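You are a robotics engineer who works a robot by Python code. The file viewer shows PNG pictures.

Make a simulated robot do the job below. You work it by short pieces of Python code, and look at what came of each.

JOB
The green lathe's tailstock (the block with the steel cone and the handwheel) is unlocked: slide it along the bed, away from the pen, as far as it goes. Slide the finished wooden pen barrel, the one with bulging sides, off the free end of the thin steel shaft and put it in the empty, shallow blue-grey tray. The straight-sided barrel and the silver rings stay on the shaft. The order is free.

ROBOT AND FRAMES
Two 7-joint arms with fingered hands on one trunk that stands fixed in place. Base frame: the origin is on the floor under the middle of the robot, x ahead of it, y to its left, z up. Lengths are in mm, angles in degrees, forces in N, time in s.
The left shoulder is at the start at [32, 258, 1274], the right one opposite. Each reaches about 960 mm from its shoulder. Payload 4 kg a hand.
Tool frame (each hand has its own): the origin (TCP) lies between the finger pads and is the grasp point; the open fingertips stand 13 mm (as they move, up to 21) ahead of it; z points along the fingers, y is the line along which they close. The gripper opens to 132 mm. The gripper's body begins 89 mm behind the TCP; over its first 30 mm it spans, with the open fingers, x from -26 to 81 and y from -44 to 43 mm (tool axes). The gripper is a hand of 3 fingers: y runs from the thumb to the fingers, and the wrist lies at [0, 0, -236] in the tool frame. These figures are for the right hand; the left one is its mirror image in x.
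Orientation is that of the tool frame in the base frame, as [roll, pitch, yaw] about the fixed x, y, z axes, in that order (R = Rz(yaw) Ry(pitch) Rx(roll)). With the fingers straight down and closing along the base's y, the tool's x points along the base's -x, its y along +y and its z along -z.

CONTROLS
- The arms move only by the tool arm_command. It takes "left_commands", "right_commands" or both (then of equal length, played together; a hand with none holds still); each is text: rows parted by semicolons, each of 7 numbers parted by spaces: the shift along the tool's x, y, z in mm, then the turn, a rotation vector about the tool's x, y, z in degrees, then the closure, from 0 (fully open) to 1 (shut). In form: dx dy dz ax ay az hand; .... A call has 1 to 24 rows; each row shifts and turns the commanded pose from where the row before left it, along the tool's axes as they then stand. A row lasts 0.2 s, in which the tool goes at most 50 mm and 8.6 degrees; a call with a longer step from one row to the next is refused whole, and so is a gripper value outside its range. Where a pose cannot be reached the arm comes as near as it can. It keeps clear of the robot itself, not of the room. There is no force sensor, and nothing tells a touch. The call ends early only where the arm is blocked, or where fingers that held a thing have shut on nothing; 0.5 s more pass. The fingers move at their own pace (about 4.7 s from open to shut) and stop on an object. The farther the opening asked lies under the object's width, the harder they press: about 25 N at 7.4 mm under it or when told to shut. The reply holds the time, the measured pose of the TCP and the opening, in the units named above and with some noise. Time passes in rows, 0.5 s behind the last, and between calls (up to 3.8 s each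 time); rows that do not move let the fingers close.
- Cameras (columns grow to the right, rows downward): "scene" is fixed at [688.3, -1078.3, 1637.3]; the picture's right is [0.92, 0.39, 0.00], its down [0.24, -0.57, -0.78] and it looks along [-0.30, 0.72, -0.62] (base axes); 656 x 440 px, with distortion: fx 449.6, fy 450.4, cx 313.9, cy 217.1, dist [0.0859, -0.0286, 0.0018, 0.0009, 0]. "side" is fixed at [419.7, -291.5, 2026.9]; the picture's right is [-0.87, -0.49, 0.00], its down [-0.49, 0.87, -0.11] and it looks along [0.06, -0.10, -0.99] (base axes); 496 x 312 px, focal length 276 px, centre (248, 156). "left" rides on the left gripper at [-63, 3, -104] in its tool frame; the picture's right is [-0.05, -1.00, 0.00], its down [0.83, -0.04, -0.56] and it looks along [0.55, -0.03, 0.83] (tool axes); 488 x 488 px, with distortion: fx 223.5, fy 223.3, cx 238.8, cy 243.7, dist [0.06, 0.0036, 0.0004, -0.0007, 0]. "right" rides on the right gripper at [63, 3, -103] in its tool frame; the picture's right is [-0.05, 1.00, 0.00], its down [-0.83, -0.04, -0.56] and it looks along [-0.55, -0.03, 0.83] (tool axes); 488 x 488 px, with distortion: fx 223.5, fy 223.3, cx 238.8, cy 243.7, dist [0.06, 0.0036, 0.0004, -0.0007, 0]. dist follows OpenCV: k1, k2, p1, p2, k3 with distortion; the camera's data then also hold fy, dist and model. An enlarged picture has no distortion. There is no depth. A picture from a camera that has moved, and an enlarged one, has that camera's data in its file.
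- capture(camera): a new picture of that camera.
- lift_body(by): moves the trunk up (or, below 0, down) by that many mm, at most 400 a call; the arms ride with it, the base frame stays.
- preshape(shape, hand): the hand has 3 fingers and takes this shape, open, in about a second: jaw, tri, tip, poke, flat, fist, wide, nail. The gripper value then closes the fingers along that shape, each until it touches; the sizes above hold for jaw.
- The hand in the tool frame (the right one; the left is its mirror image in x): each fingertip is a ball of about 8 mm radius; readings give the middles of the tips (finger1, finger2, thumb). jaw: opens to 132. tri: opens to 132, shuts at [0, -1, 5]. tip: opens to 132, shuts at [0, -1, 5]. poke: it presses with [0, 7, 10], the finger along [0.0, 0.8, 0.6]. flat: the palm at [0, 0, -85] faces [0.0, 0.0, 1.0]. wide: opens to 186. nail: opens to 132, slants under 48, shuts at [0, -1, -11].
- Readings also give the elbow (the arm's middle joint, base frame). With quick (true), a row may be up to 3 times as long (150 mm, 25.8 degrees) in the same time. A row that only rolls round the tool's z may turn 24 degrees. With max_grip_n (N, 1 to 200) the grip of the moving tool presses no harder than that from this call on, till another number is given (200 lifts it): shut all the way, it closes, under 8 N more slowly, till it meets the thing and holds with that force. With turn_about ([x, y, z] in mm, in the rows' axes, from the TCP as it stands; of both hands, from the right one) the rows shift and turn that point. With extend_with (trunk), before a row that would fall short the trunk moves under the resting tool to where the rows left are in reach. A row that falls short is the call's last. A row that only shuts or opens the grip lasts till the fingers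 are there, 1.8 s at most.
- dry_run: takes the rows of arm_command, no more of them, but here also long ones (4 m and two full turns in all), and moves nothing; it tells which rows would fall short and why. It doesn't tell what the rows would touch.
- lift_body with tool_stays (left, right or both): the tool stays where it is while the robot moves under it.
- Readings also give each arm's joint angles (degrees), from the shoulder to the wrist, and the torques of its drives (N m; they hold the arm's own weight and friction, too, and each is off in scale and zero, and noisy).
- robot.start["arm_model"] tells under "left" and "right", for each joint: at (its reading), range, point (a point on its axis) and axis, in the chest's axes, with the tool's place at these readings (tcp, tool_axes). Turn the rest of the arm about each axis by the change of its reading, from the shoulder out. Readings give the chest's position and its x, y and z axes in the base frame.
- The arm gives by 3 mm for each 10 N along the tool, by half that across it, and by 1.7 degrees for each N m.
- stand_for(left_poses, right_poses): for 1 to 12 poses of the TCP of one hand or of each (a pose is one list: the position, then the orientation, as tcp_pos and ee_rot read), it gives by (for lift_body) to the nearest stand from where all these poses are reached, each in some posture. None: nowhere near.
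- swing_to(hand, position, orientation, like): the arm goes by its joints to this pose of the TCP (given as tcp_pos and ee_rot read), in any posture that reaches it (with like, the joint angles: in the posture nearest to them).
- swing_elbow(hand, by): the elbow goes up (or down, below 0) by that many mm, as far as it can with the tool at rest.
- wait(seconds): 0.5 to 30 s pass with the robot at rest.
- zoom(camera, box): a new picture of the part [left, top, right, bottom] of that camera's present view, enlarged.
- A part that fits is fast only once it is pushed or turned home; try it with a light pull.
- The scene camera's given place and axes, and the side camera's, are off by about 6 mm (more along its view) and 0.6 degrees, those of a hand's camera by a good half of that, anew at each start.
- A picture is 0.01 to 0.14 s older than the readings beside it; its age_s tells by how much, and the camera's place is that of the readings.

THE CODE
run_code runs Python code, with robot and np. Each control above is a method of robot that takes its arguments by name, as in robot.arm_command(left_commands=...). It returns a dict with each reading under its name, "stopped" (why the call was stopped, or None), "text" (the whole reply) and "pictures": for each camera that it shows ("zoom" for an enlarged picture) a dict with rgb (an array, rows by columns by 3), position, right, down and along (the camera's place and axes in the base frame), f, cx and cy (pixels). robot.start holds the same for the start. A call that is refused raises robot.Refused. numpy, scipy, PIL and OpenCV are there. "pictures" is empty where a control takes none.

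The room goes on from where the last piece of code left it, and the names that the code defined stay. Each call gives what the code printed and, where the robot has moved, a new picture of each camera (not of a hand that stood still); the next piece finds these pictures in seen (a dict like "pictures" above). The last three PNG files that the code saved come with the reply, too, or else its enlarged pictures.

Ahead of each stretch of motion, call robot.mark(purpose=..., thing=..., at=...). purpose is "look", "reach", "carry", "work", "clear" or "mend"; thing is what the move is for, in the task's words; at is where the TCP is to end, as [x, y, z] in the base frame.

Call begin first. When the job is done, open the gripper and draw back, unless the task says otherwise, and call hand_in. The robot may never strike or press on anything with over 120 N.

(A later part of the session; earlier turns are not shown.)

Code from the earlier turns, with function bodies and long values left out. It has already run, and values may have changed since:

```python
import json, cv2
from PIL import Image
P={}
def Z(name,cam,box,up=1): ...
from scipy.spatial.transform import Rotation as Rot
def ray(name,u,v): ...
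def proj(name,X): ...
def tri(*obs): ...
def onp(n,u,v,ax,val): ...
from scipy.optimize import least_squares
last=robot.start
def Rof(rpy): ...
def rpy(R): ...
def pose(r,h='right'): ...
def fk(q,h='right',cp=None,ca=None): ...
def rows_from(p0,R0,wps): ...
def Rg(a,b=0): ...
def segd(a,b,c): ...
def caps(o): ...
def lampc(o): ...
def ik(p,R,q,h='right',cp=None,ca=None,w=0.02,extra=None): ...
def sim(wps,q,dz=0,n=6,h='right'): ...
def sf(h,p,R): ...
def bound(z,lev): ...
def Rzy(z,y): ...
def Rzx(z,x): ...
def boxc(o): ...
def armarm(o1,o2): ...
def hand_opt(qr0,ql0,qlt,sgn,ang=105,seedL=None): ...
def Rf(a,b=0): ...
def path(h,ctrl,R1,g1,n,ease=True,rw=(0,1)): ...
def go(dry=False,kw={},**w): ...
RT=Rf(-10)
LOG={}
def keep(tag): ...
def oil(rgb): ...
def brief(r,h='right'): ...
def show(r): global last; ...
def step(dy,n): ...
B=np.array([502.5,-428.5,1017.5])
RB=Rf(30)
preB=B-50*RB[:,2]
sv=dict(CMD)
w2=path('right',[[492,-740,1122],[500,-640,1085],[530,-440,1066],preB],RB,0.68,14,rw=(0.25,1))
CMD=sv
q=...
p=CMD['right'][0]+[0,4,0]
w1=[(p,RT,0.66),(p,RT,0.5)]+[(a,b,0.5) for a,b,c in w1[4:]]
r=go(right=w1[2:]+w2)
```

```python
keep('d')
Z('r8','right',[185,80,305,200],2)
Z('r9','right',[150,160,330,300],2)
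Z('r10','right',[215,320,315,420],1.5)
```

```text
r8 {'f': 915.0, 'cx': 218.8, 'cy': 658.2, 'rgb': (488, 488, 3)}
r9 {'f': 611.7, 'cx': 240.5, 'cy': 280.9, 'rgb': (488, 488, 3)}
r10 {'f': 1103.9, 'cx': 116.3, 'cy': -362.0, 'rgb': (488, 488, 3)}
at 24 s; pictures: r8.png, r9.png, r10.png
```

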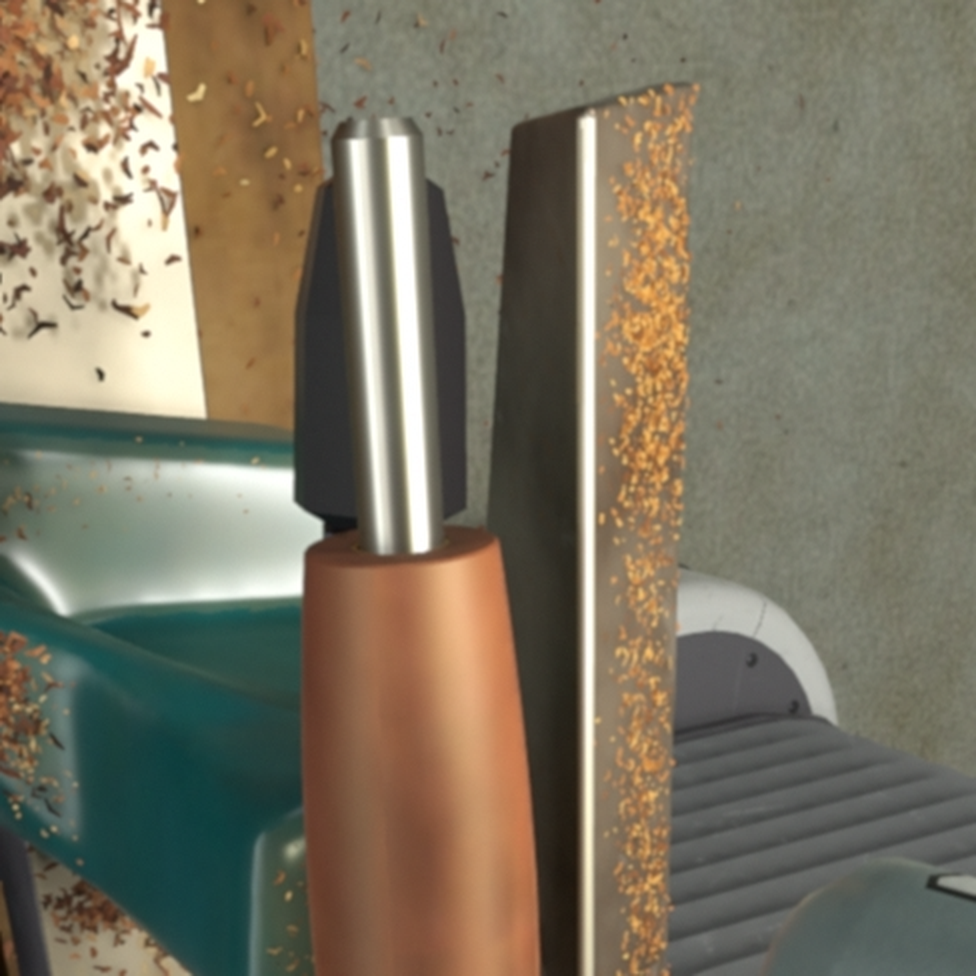

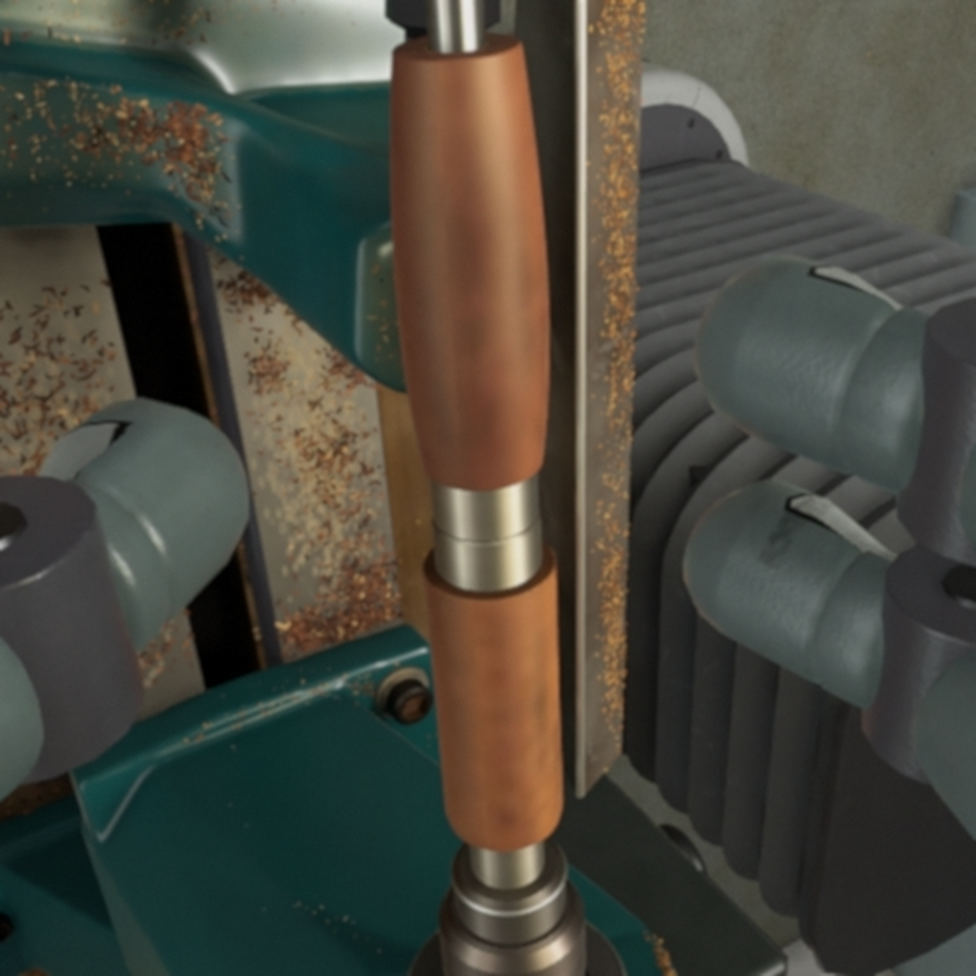

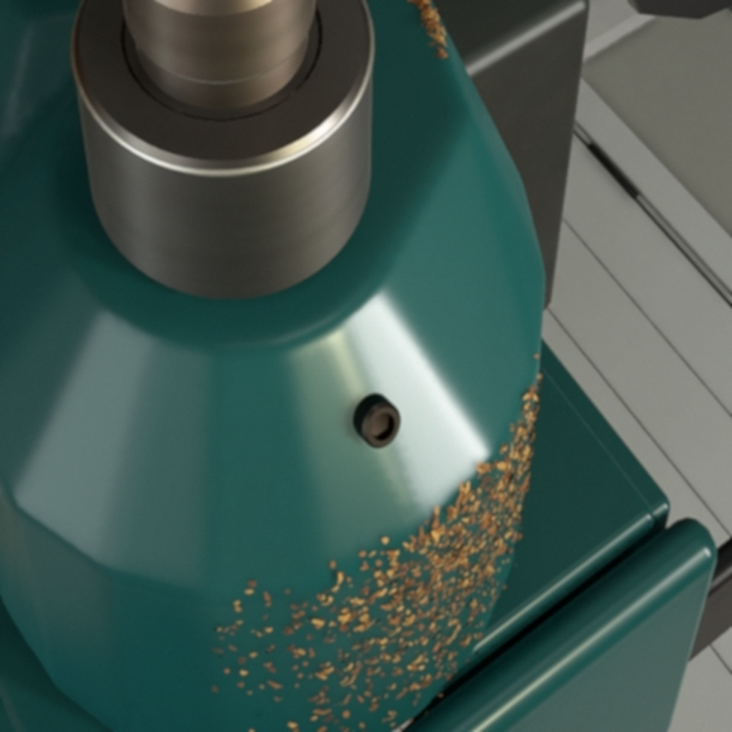

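```python
def camof(n):
    if n.endswith('right') or n[0]=='r': return 'right'
    if n.endswith('left') or n[0]=='l': return 'left'
    if n.startswith('sd') or n.endswith('side') or n=='z3': return 'side'
    return 'scene'
OBS={
'restA':[('r1',420,444),('r4',873,576),('r5',645,209),('sd1',610,168),('sc5',274,473),('sc8',302,490),('r8',585,113)],
'restB':[('r1',414,372),('r4',869,532),('r5',795,170),('sd1',635,183),('sc5',197,478),('sc8',245,495),('r8',698,84)],
'restC':[('sd1',421,487),('z1',367,156),('l1',718,588),('r7',587,787)],
'bfree':[('r1',540,513),('r5',458,383),('sd1',538,199),('sc5',423,398),('sc8',404,437),('r8',402,545)],
'b2':[('r5',474,781),('r7',451,446),('sc5',547,158),('sc8',493,268),('sd1',456,345)],
'bback':[('r7',441,300),('sd1',476,309),('r1',818,501)],
'shaft':[('sc8',371,505),('r8',377,122)],
'oil':[('r2',629,730),('z2',288,147),('sd2',446,387),('r4',380,719),('a_right',238,190),('l3',576,510)],
'screw':[('sc6',446,259),('sd5',540,130),('l2',948,401),('l1',504,464),('r10',379,424)],
'hsA':[('sc6',379,126),('sd5',564,349),('l2',570,675),('r10',710,548)],
'bolt':[('r2',155,157),('sd2',700,322)],
'bolt2':[('r5',813,557),('r7',339,652)],
'cone':[('l5',744,546),('sd6',328,471),('l4',501,477)],
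}
pd,Rd=pose(LOG['d']);tips=[pd+Rd@np.array(t) for t in LOG['d']['right_fingertips']]
FIX=[(tips[0],'r9',775,338),(tips[1],'r9',757,558),(tips[2],'r9',168,480),(tips[2],'l5',668,565),(tips[1],'l5',358,738),(tips[0],'l5',428,742),(tips[2],'sc8',632,345),(tips[0],'sc8',428,232)]
CN=['right','left','scene','side']
def corr(p,c):
    A=np.array([p['right'],p['down'],p['along']]).T
    A2=A@Rot.from_rotvec(c[3:],degrees=True).as_matrix();q=dict(p)
    q.update(position=p['position']+A@c[:3],right=A2[:,0],down=A2[:,1],along=A2[:,2]);return q
def resid(n,u,v,X,c):
    P['_']=corr(P[n],c);p=P['_'];z=(X-p['position'])@p['along']
    return (proj('_',X)-[u,v])/p.get('up',1)/p['f']*z/(0.3+z*0.0007)
names=list(OBS)
def f(x):
    C=dict(zip(CN,x[:24].reshape(4,6)));X=x[24:].reshape(-1,3);e=[]
    for k,Xk in zip(names,X):
        for n,u,v in OBS[k]: e.append(resid(n,u,v,Xk,C[camof(n)]))
    for Xk,n,u,v in FIX: e.append(0.6*resid(n,u,v,Xk,C[camof(n)]))
    for k in CN: e.append(C[k]/(np.array([2,2,3,.25,.25,.25])*(1 if k in('right','left') else 1.8)))
    return np.concatenate(e)
x0=np.r_[np.zeros(24),np.concatenate([tri(*OBS[k])[0] for k in names])]
s=least_squares(f,x0,loss='soft_l1')
sd=np.sqrt(np.diag(np.linalg.inv(s.jac.T@s.jac)))
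CAL=dict(zip(CN,s.x[:24].reshape(4,6)))
for k in CN: print(k,np.round(CAL[k],2).tolist())
PT=dict(zip(names,s.x[24:].reshape(-1,3)))
for i,k in enumerate(names): print(k,PT[k],sd[24+3*i:27+3*i],'tool',Rd.T@(PT[k]-pd))
print(np.sqrt(np.mean(s.fun**2)),np.abs(s.fun).max())
print(s.fun[-40:-24])
```

```text
right [3.8, 2.22, 10.87, -0.06, 0.19, 0.09]
left [-1.71, 1.2, -1.97, 0.02, -0.23, -0.16]
scene [-0.61, -0.74, -0.32, 0.07, -0.19, 0.12]
side [2.0, -1.17, 4.69, -0.13, 0.27, -0.19]
restA [ 479.7 -483.7 1017.6] [0.5 0.5 0.7] tool [54.8 16.3 62.6]
restB [ 465.8 -485.1 1012.1] [0.5 0.5 0.7] tool [56.3 25.6 74.4]
restC [ 480.9 -329.5 1016.8] [0.7 1.  0.9] tool [-99.4  15.4  62.4]
bfree [ 498.2 -457.6 1020.1] [0.5 0.6 0.8] tool [28.7  1.7 51. ]
b2 [ 498.1 -387.1 1020.3] [0.6 0.9 1. ] tool [-41.8   2.1  50.8]
bback [ 498.2 -403.3 1020.1] [0.6 0.7 0.9] tool [-25.6   1.9  50.9]
shaft [ 498.7 -484.3 1020.8] [0.9 0.6 1.4] tool [55.4  1.5 50.3]
oil [ 498.4 -633.7 1044.3] [0.5 0.6 0.8] tool [204.9  13.2  30.4]
screw [ 497.4 -249.4 1056.9] [0.7 1.1 0.7] tool [-179.4   21.7   19.2]
hsA [ 439.8 -174.1 1073.5] [0.7 1.1 0.7] tool [-254.5   80.    33.8]
bolt [ 406.9 -836.9  777.5] [2.  1.7 4.3] tool [407.3 -43.1 307.3]
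bolt2 [ 456.6 -252.1  893.9] [0.9 2.  1.8] tool [-177.2  -25.4  180.6]
cone [ 499.3 -639.7 1020.1] [0.8 1.4 0.9] tool [210.8   0.2  50.9]
0.8390063824093645 5.145618357636296
[ 1.2 -0.6 -0.5  0.3 -5.1  2.2  3.   1.5 -0.2 -0.8 -0.5  0.9  1.6  0.1  0.8  0.2]
at 24 s; pictures: none, as the robot has not moved
```

```python
FIX0=list(FIX)
for label,fx,grip in (('no tips',[],False),('no tips, grip',[],True),('outer tips',FIX0[3:],False),('outer tips, grip',FIX0[3:],True),('all, grip',FIX0,True)):
    FIX=fx
    def g(x):
        e=f(x);X=dict(zip(names,x[24:].reshape(-1,3)))
        e=np.r_[e,[(X[k][2]-X['bfree'][2])/0.2 for k in('b2','bback','shaft','cone')],(X['restA'][2]-X['restC'][2])/0.2]
        return np.r_[e,(X['oil'][0]-500.6)/0.5] if grip else e
    s=least_squares(g,x0,loss='soft_l1');X=dict(zip(names,s.x[24:].reshape(-1,3)));m=(X['bfree']+X['bback'])/2
    print(label,'cost %.1f'%s.cost,np.round(s.x[:12],1).tolist(),'mid',m,'tool',Rd.T@(m-pd),'cone',X['cone'],'screw',X['screw'],'rest',X['restA']-m)
    if label=='outer tips, grip': CAL=dict(zip(CN,s.x[:24].reshape(4,6)));PT=X
```

```text
no tips cost 19.9 [4.0, 1.7, 11.6, -0.1, 0.2, 0.0, -1.9, 1.4, -2.9, -0.0, -0.2, -0.1] mid [ 497.9 -430.5 1019.8] tool [ 1.6  1.9 51.3] cone [ 499.2 -639.5 1019.8] screw [ 497.2 -250.1 1056.8] rest [-18.5 -53.1  -2.8]
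no tips, grip cost 22.3 [2.9, 1.1, 12.5, -0.2, 0.3, -0.0, -1.7, 0.8, -1.7, 0.1, -0.2, -0.0] mid [ 498.5 -430.5 1019.1] tool [ 1.6  1.1 51.7] cone [ 500.3 -639.3 1019.1] screw [ 497.4 -250.2 1056. ] rest [-18.3 -53.   -2.8]
outer tips cost 25.3 [3.8, 1.6, 11.5, -0.1, 0.2, 0.1, -1.4, 1.7, -2.4, 0.0, -0.2, -0.1] mid [ 498.1 -430.6 1020. ] tool [ 1.7  1.8 51.1] cone [ 499.4 -639.6 1020. ] screw [ 497.3 -250.1 1056.9] rest [-18.5 -53.   -2.9]
outer tips, grip cost 27.9 [3.2, 1.4, 12.0, -0.2, 0.2, 0.0, -2.0, 1.6, -2.0, 0.1, -0.2, -0.1] mid [ 498.4 -430.6 1019.6] tool [ 1.7  1.4 51.3] cone [ 499.9 -639.5 1019.6] screw [ 497.5 -250.2 1056.5] rest [-18.4 -53.   -2.9]
all, grip cost 35.1 [3.5, 2.2, 11.1, -0.1, 0.2, 0.0, -1.9, 1.4, -2.2, 0.0, -0.2, -0.1] mid [ 498.4 -430.3 1019.9] tool [ 1.4  1.6 51.1] cone [ 499.8 -639.4 1019.9] screw [ 497.6 -249.8 1057. ] rest [-18.5 -53.2  -2.8]
at 24 s; pictures: none, as the robot has not moved
```

```python
CMD['right']=pose(last)
B=np.array([498.4,-430.5,1019.6]);RB=Rot.from_euler('z',0.3,degrees=True).as_matrix()@Rf(32)
TB=B-4.2*RB[:,2]+0.3*RB[:,1]
robot.mark(purpose='reach',thing='finished wooden pen barrel',at=TB.tolist())
r=go(right=path('right',[TB],RB,0.77,5));brief(r)
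Z('r11','right',[165,140,315,310],2)
Z('l6','left',[0,30,100,130],2)
Z('sc9','scene',[325,220,390,280],1.5)
```

```text
right err [ 0.7  0.1 -1.5] [ 0.  -0.2 -0. ]
stopped None lamp 117.54202036292304 box 40.23984747786153
26.0 [501.1, -430.4, 1021.8] [148.2, 0.0, -89.7] 29.5 [[11.9, 23.2, 6.3], [-11.8, 23.2, 5.5], [0.0, -24.4, 3.8]] [145.8, -15.9, 125.6, 89.4, 22.0, 93.8, -51.6] [20.13, -0.98, -7.05, -6.01, 0.39, 0.41, 0.0] [340.7, -190.6, 1333.9]
r11 {'f': 647.3, 'cx': 240.3, 'cy': 296.8, 'rgb': (488, 488, 3)}
l6 {'f': 1161.0, 'cx': 1154.2, 'cy': 1036.5, 'rgb': (488, 488, 3)}
sc9 {'f': 3338.5, 'cx': 5.2, 'cy': -21.2, 'rgb': (444, 656, 3)}
at 26 s; pictures: scene, right, side, r11.png, l6.png, sc9.png
```

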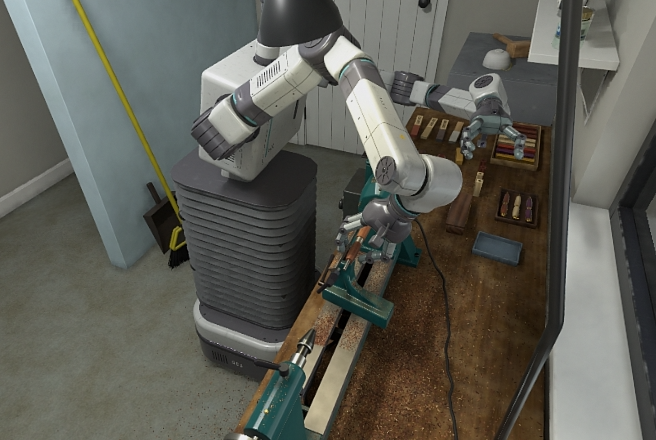

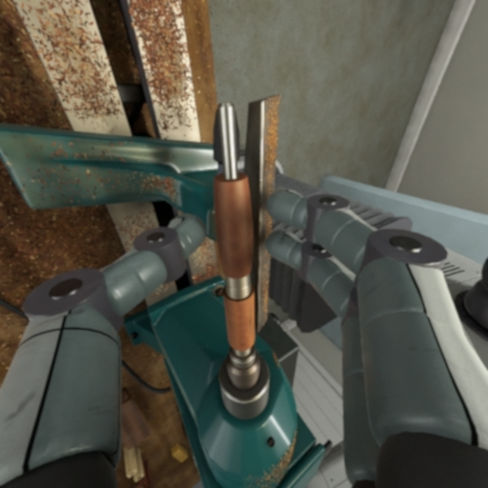

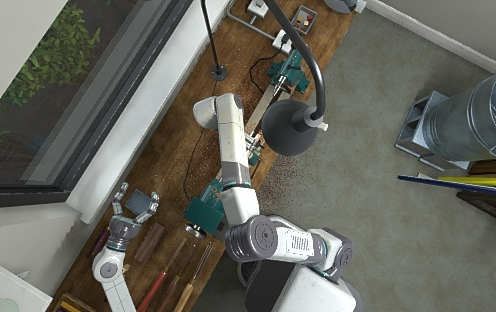

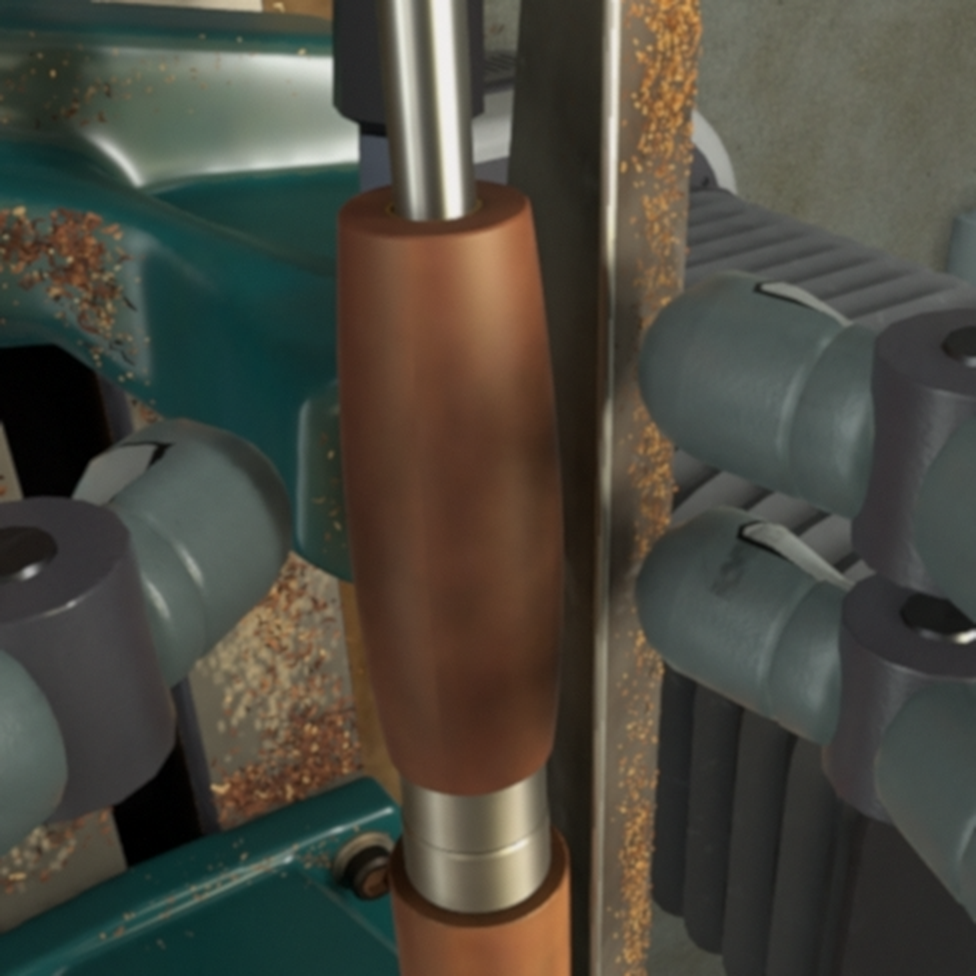

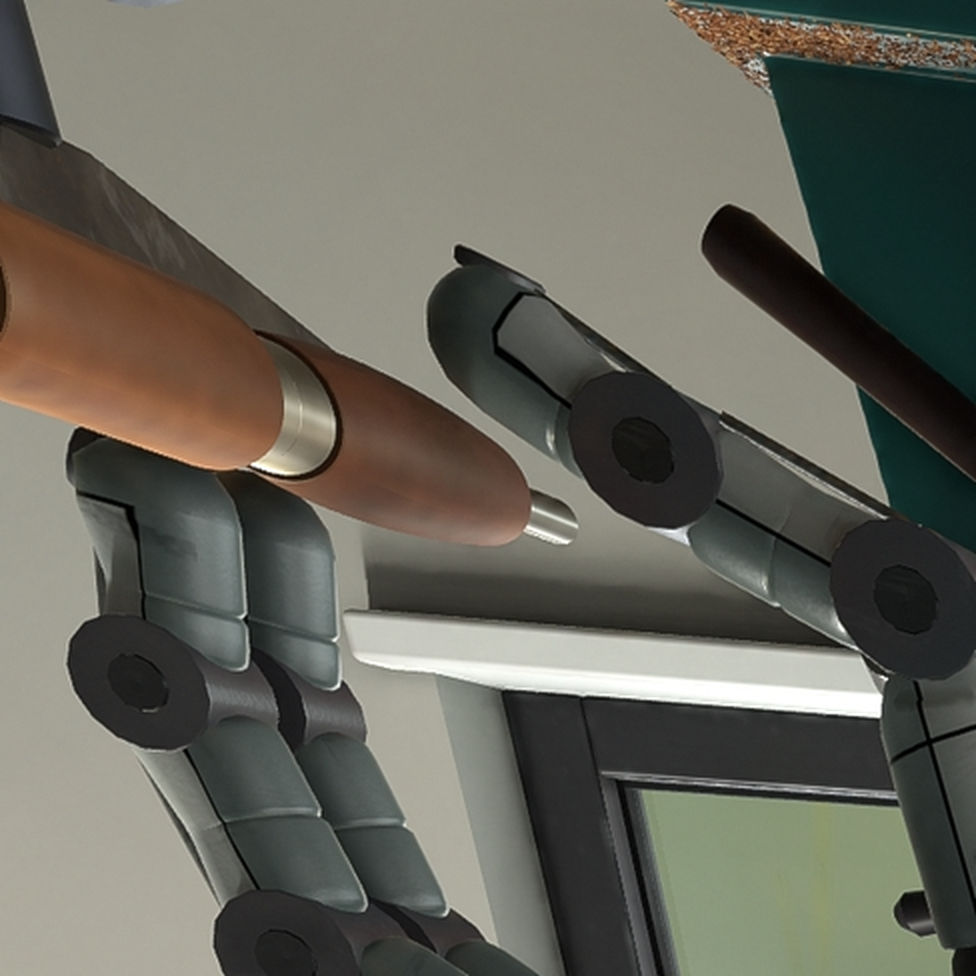

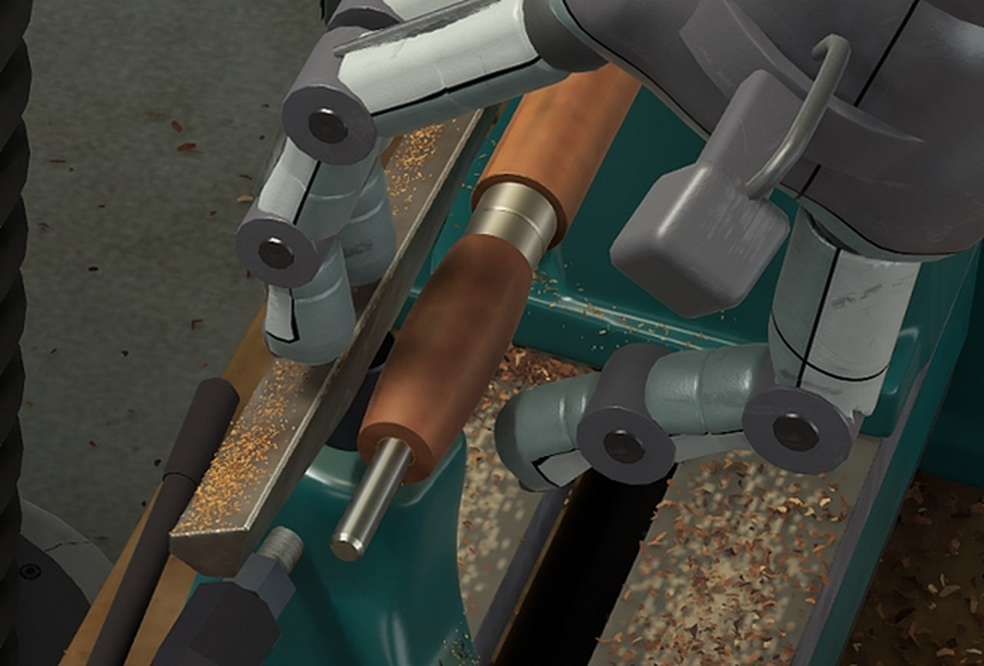

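```python
keep('e')
def C_(n):
    P[n+'#']=corr(P[n],CAL[camof(n)]);return n+'#'
def ctri(*obs): return tri(*[(C_(n),u,v) for n,u,v in obs])
pe,Re=pose(last);tp=[pe+Re@np.array(t) for t in last['right_fingertips']]
print('barrel in tool',Re.T@(B-pe))
X,e=ctri(('r11',435,208),('r8',402,545),('r5',458,383));print(X,e,Re.T@(X-pe))
def overlay(n,balls,pts):
    p=P[n];im=np.array(Image.open(n+'.png').convert('RGB'));c=C_(n)
    for X,rad in balls:
        d=X-P[c]['position'];d/=np.linalg.norm(d);a=np.cross(d,[0,0,1]);a/=np.linalg.norm(a);b=np.cross(d,a)
        uv=np.array([proj(c,X+rad*(a*np.cos(t)+b*np.sin(t))) for t in np.linspace(0,6.283,40)])
        cv2.polylines(im,[uv.round().astype(np.int32)],True,(255,255,0),1)
    for X in pts: cv2.circle(im,tuple(int(v) for v in proj(c,X).round()),4,(0,255,255),-1)
    Image.fromarray(im).save(n+'_o.png')
for n in('r11','l6','sc9'): overlay(n,[(t,8) for t in tp]+[(B,9.6)],[PT['bfree'],PT['bback'],PT['shaft'],B])
```

```text
barrel in tool [0.1 1.1 3.3]
[ 498.1 -458.  1020.2] [0.9 0.8 0.1] [27.6  1.8  3. ]
at 26 s; pictures: r11_o.png, l6_o.png, sc9_o.png
```

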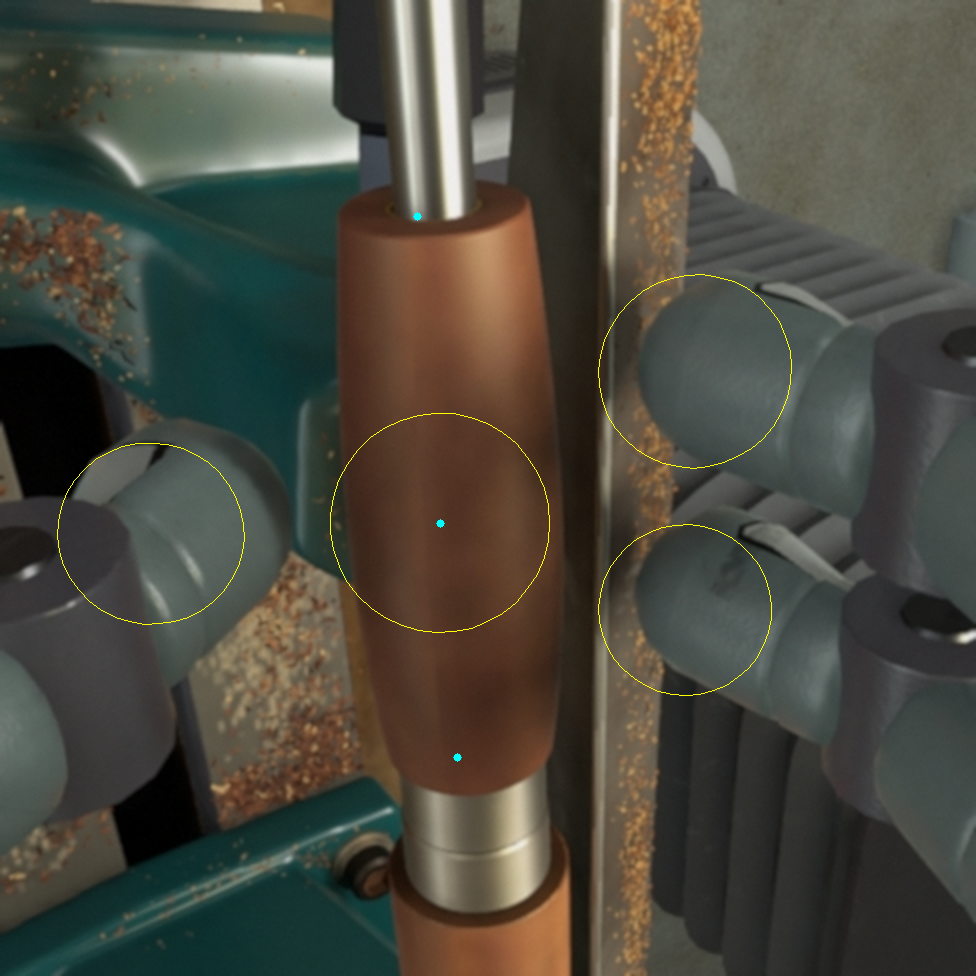

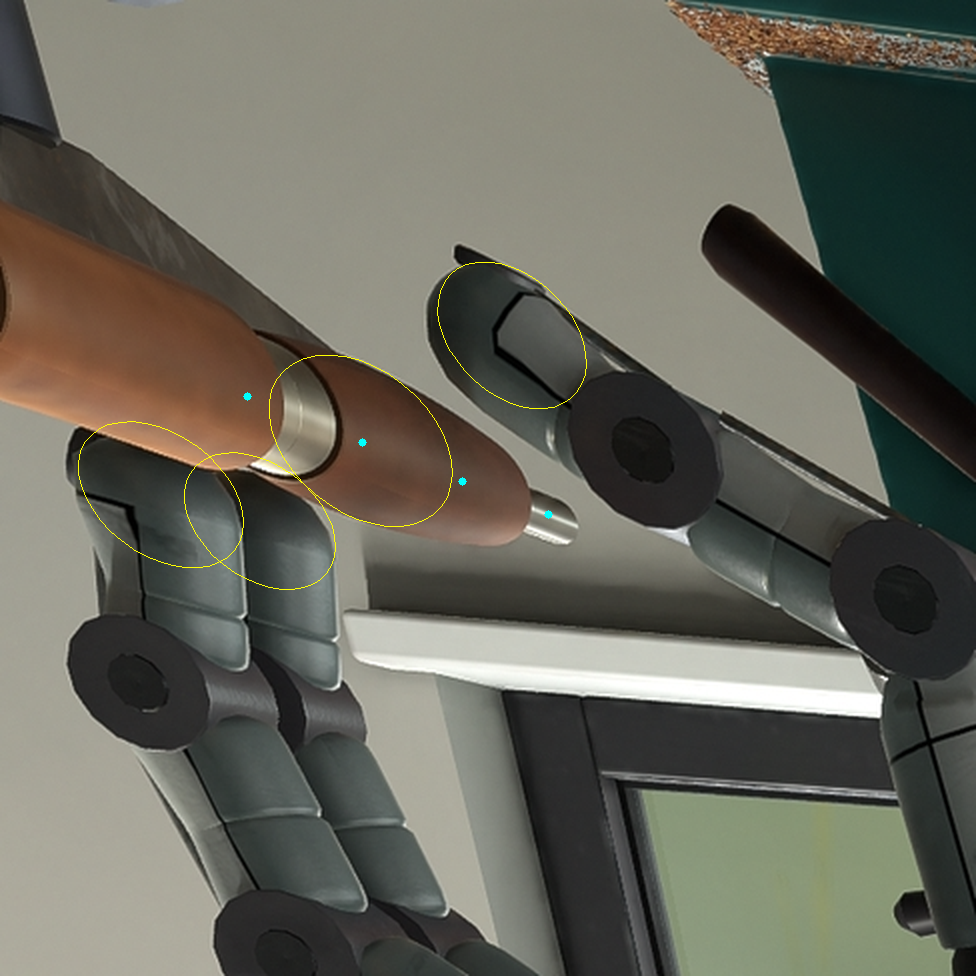

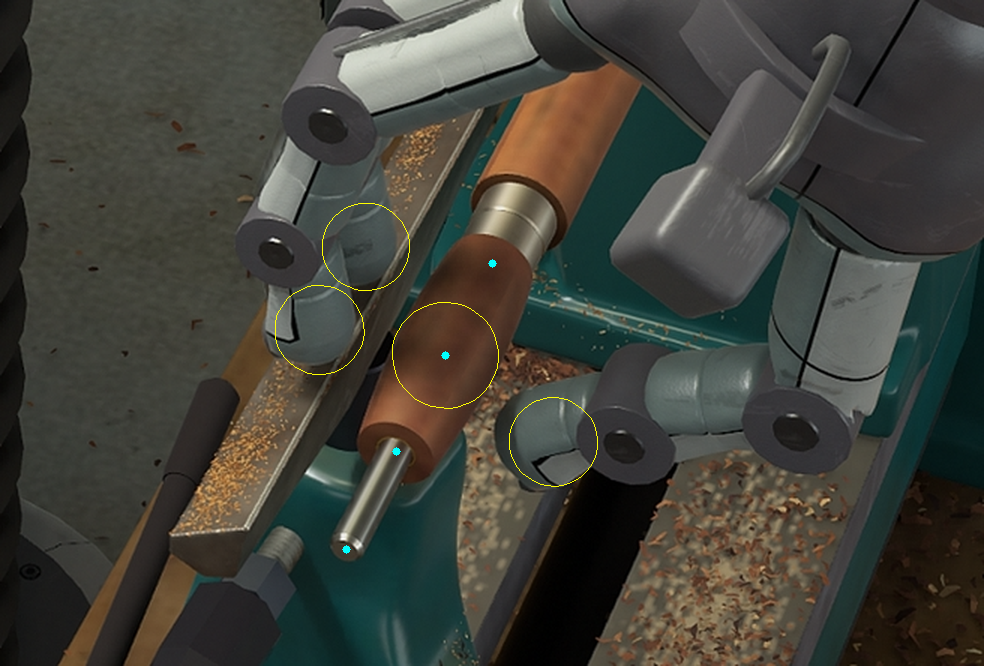

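```python
p=CMD['right'][0]-1.0*RB[:,1]-1.0*RB[:,2]
r=go(right=[(p,RB,0.80),(p,RB,1.0),(p,RB,1.0)],kw=dict(max_grip_n=15));brief(r)
Z('r12','right',[165,140,315,310],2)
Z('l7','left',[0,30,100,130],2)
```

```text
right err [-0.1 -0.6 -0.7] [ 0.  -0.2 -0. ]
stopped None lamp 117.10643099917633 box 40.93838813389243
27.5 [501.6, -431.1, 1022.9] [148.2, 0.0, -89.7] 17.6 [[12.8, 14.4, 4.1], [-11.9, 14.5, 4.2], [-0.3, -15.0, 3.4]] [145.7, -15.8, 125.5, 89.1, 22.0, 93.9, -51.6] [21.14, -2.29, -7.05, -6.17, 0.51, 0.3, -0.05] [343.8, -189.0, 1336.3]
r12 {'f': 647.3, 'cx': 240.3, 'cy': 296.8, 'rgb': (488, 488, 3)}
l7 {'f': 1161.0, 'cx': 1154.2, 'cy': 1036.5, 'rgb': (488, 488, 3)}
at 28 s; pictures: scene, right, side, r12.png, l7.png
```

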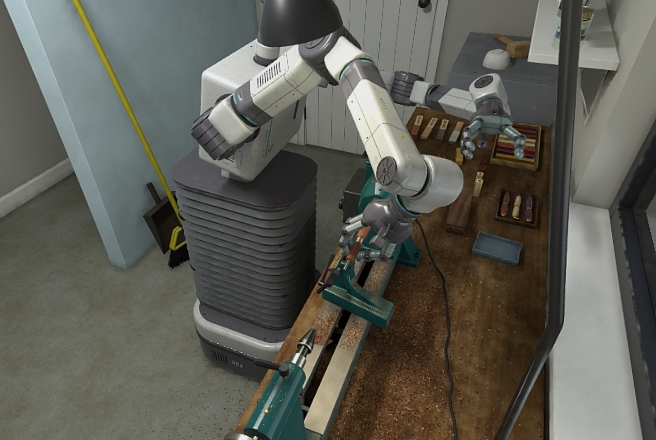

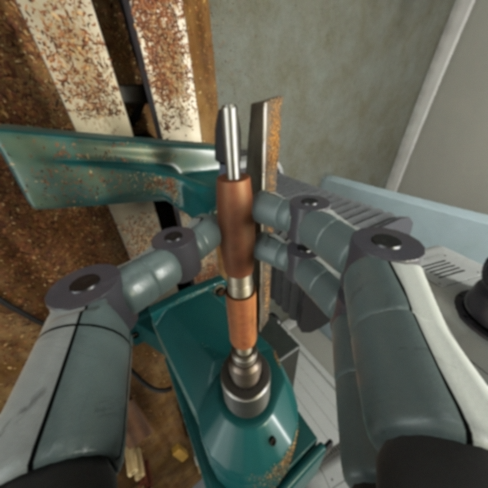

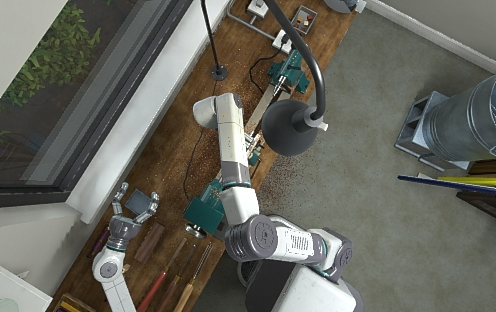

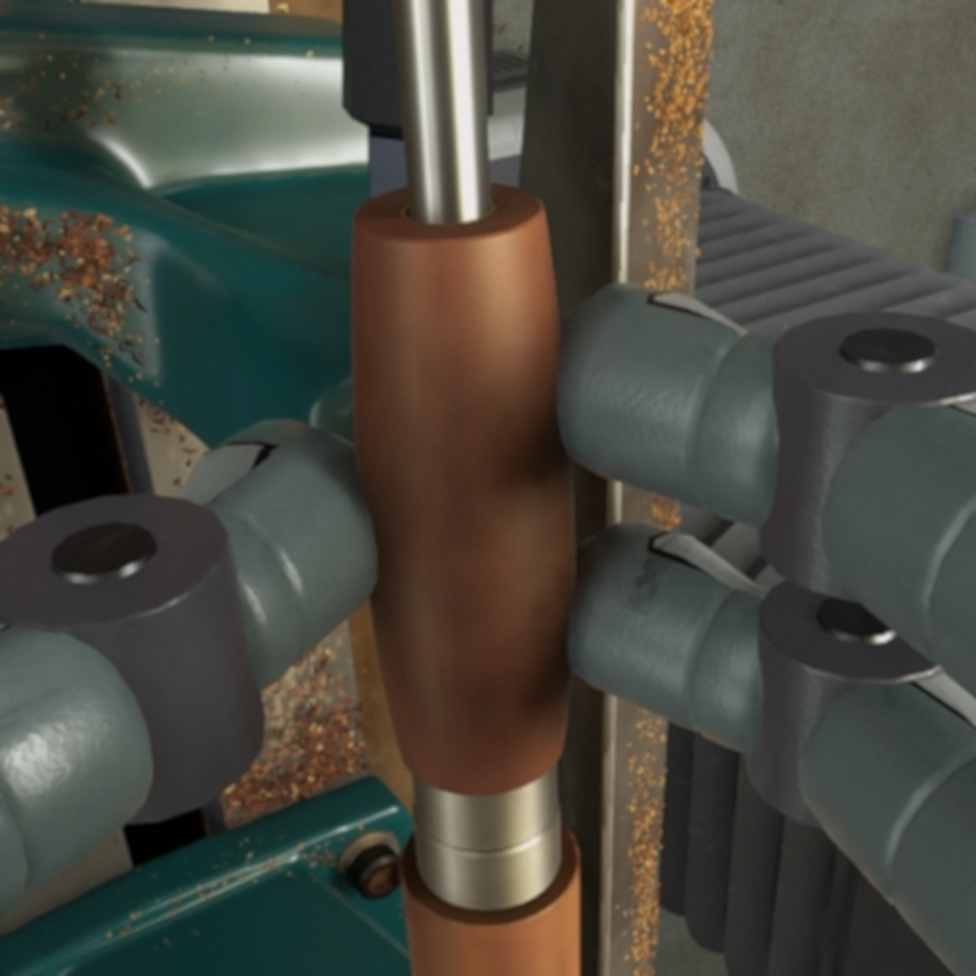

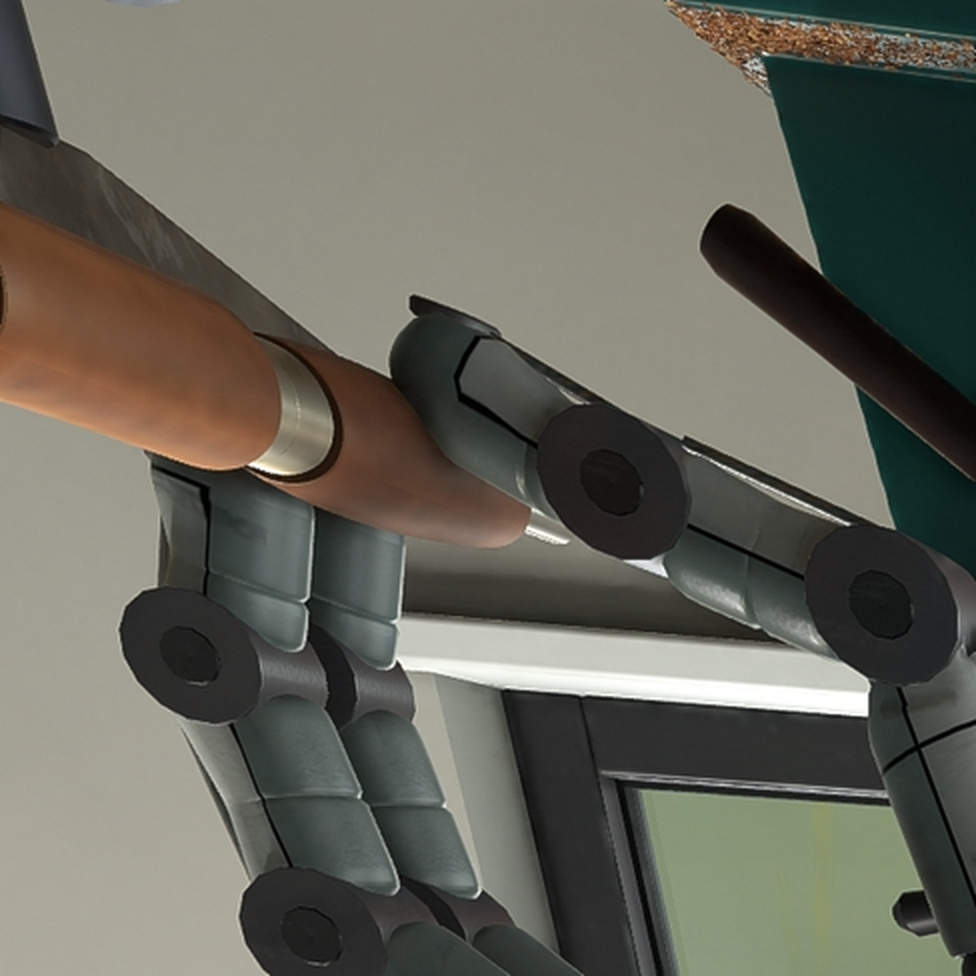

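```python
keep('f')
p=CMD['right'][0]
robot.mark(purpose='work',thing='finished wooden pen barrel',at=(p+93*RB[:,0]).tolist())
r=go(right=path('right',[p+48*RB[:,0]],RB,1.0,7));brief(r)
Z('r13','right',[165,140,315,310],2)
Z('sc10','scene',[310,225,390,305],1.5)
```

```text
right err [ 0.2 -0.4 -0.4] [ 0.  -0.2 -0. ]
stopped None lamp 96.68571417607458 box 40.942468377579644
29.4 [502.2, -478.9, 1023.2] [148.2, 0.0, -89.7] 17.5 [[12.8, 14.4, 4.1], [-11.9, 14.5, 4.2], [-0.3, -15.0, 3.4]] [143.4, -10.3, 122.5, 84.4, 20.7, 93.8, -54.4] [21.38, -2.7, -7.32, -7.09, 0.36, 0.05, -0.08] [355.1, -223.7, 1328.0]
r13 {'f': 647.3, 'cx': 240.3, 'cy': 296.8, 'rgb': (488, 488, 3)}
sc10 {'f': 2509.0, 'cx': 127.1, 'cy': -43.7, 'rgb': (444, 656, 3)}
at 29 s; pictures: scene, right, side, r13.png, sc10.png
```

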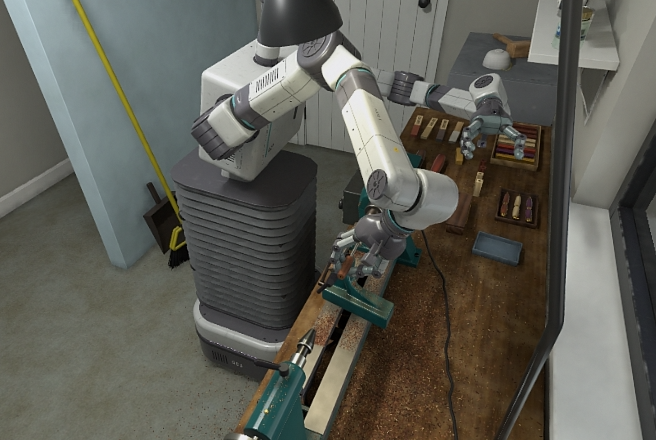

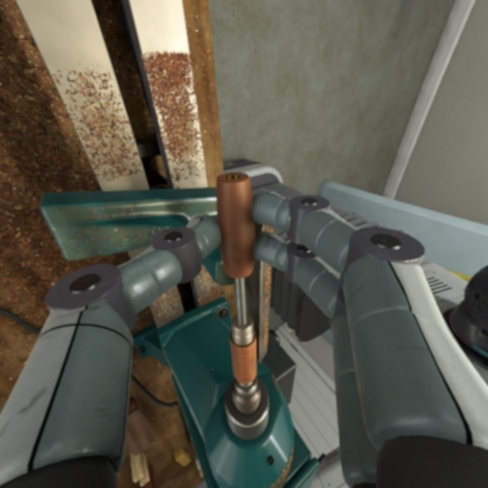

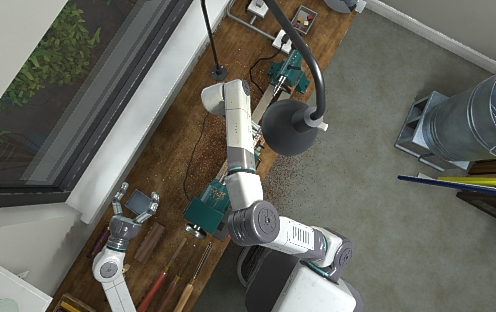

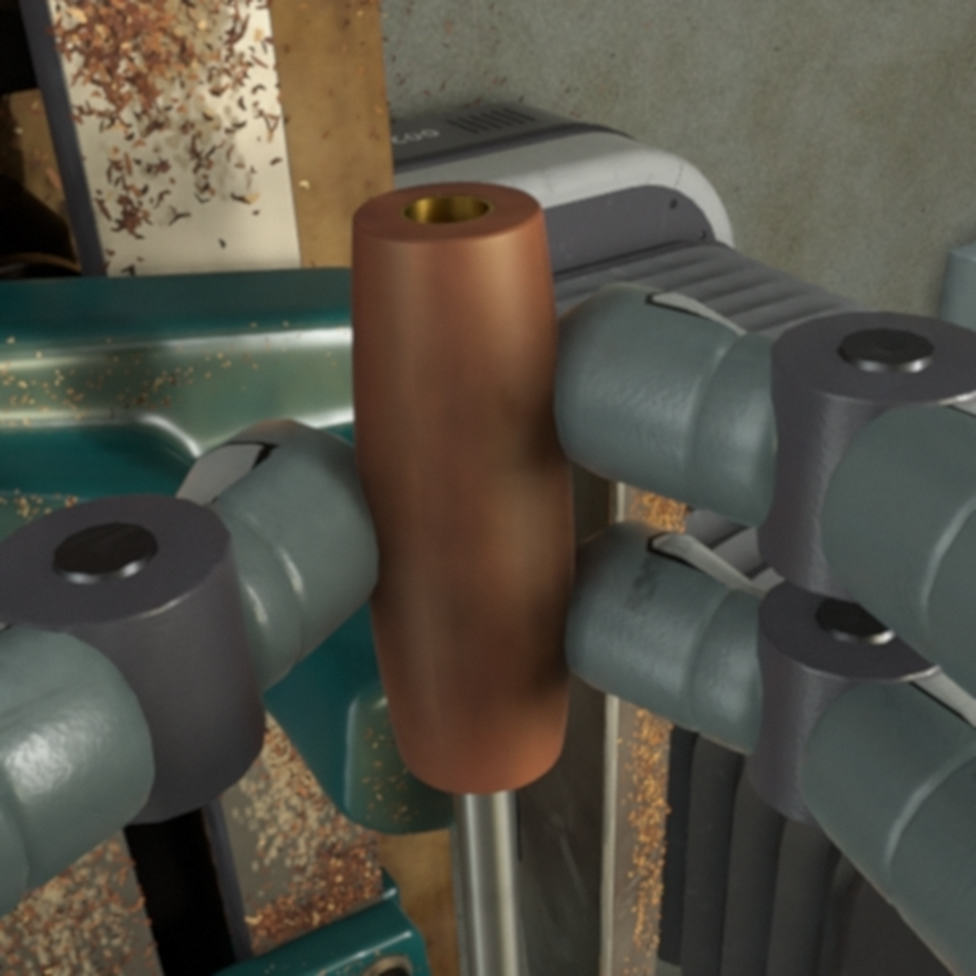

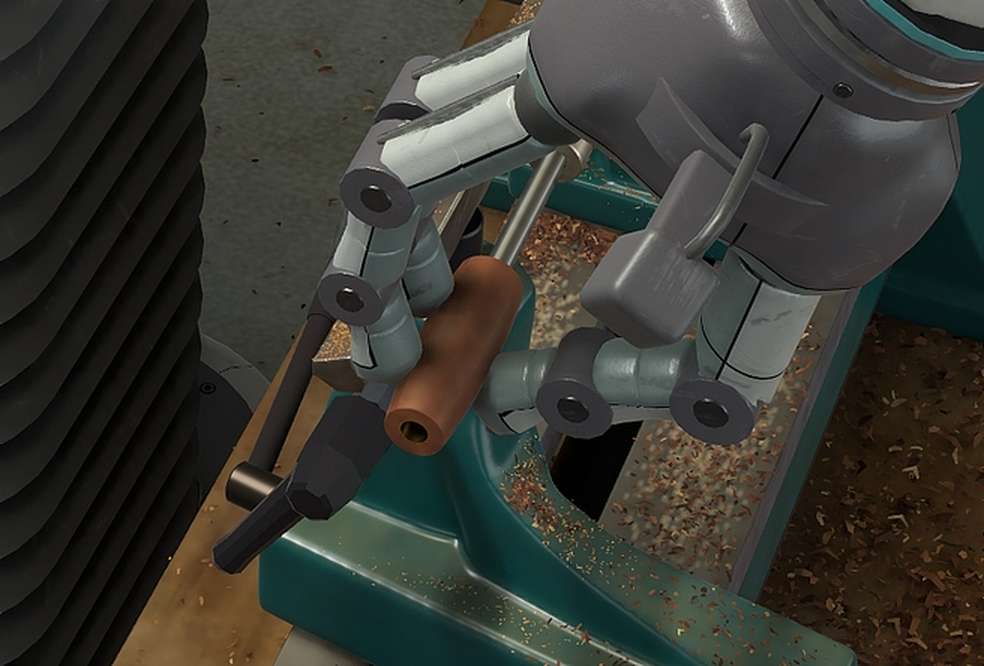

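```python
p=CMD['right'][0]
r=go(right=path('right',[p+46*RB[:,0]],RB,1.0,6));brief(r)
Z('r14','right',[165,140,315,330],2)
Z('sc11','scene',[300,225,390,315],1.5)
```

```text
right err [ 1.1 -0.7 -0.4] [ 0.  -0.2 -0. ]
stopped None lamp 80.20106164529778 box 41.29584523207086
31.2 [503.3, -525.2, 1023.2] [148.2, 0.0, -89.7] 17.7 [[12.8, 14.4, 4.1], [-11.9, 14.5, 4.2], [-0.3, -15.0, 3.4]] [141.1, -4.6, 119.8, 78.7, 20.0, 94.3, -56.9] [21.37, -4.5, -6.82, -5.37, 0.27, 0.3, -0.03] [362.5, -260.6, 1318.1]
r14 {'f': 579.8, 'cx': 240.7, 'cy': 265.8, 'rgb': (488, 488, 3)}
sc11 {'f': 2230.7, 'cx': 174.2, 'cy': -38.8, 'rgb': (444, 656, 3)}
at 31 s; pictures: scene, right, side, r14.png, sc11.png
```

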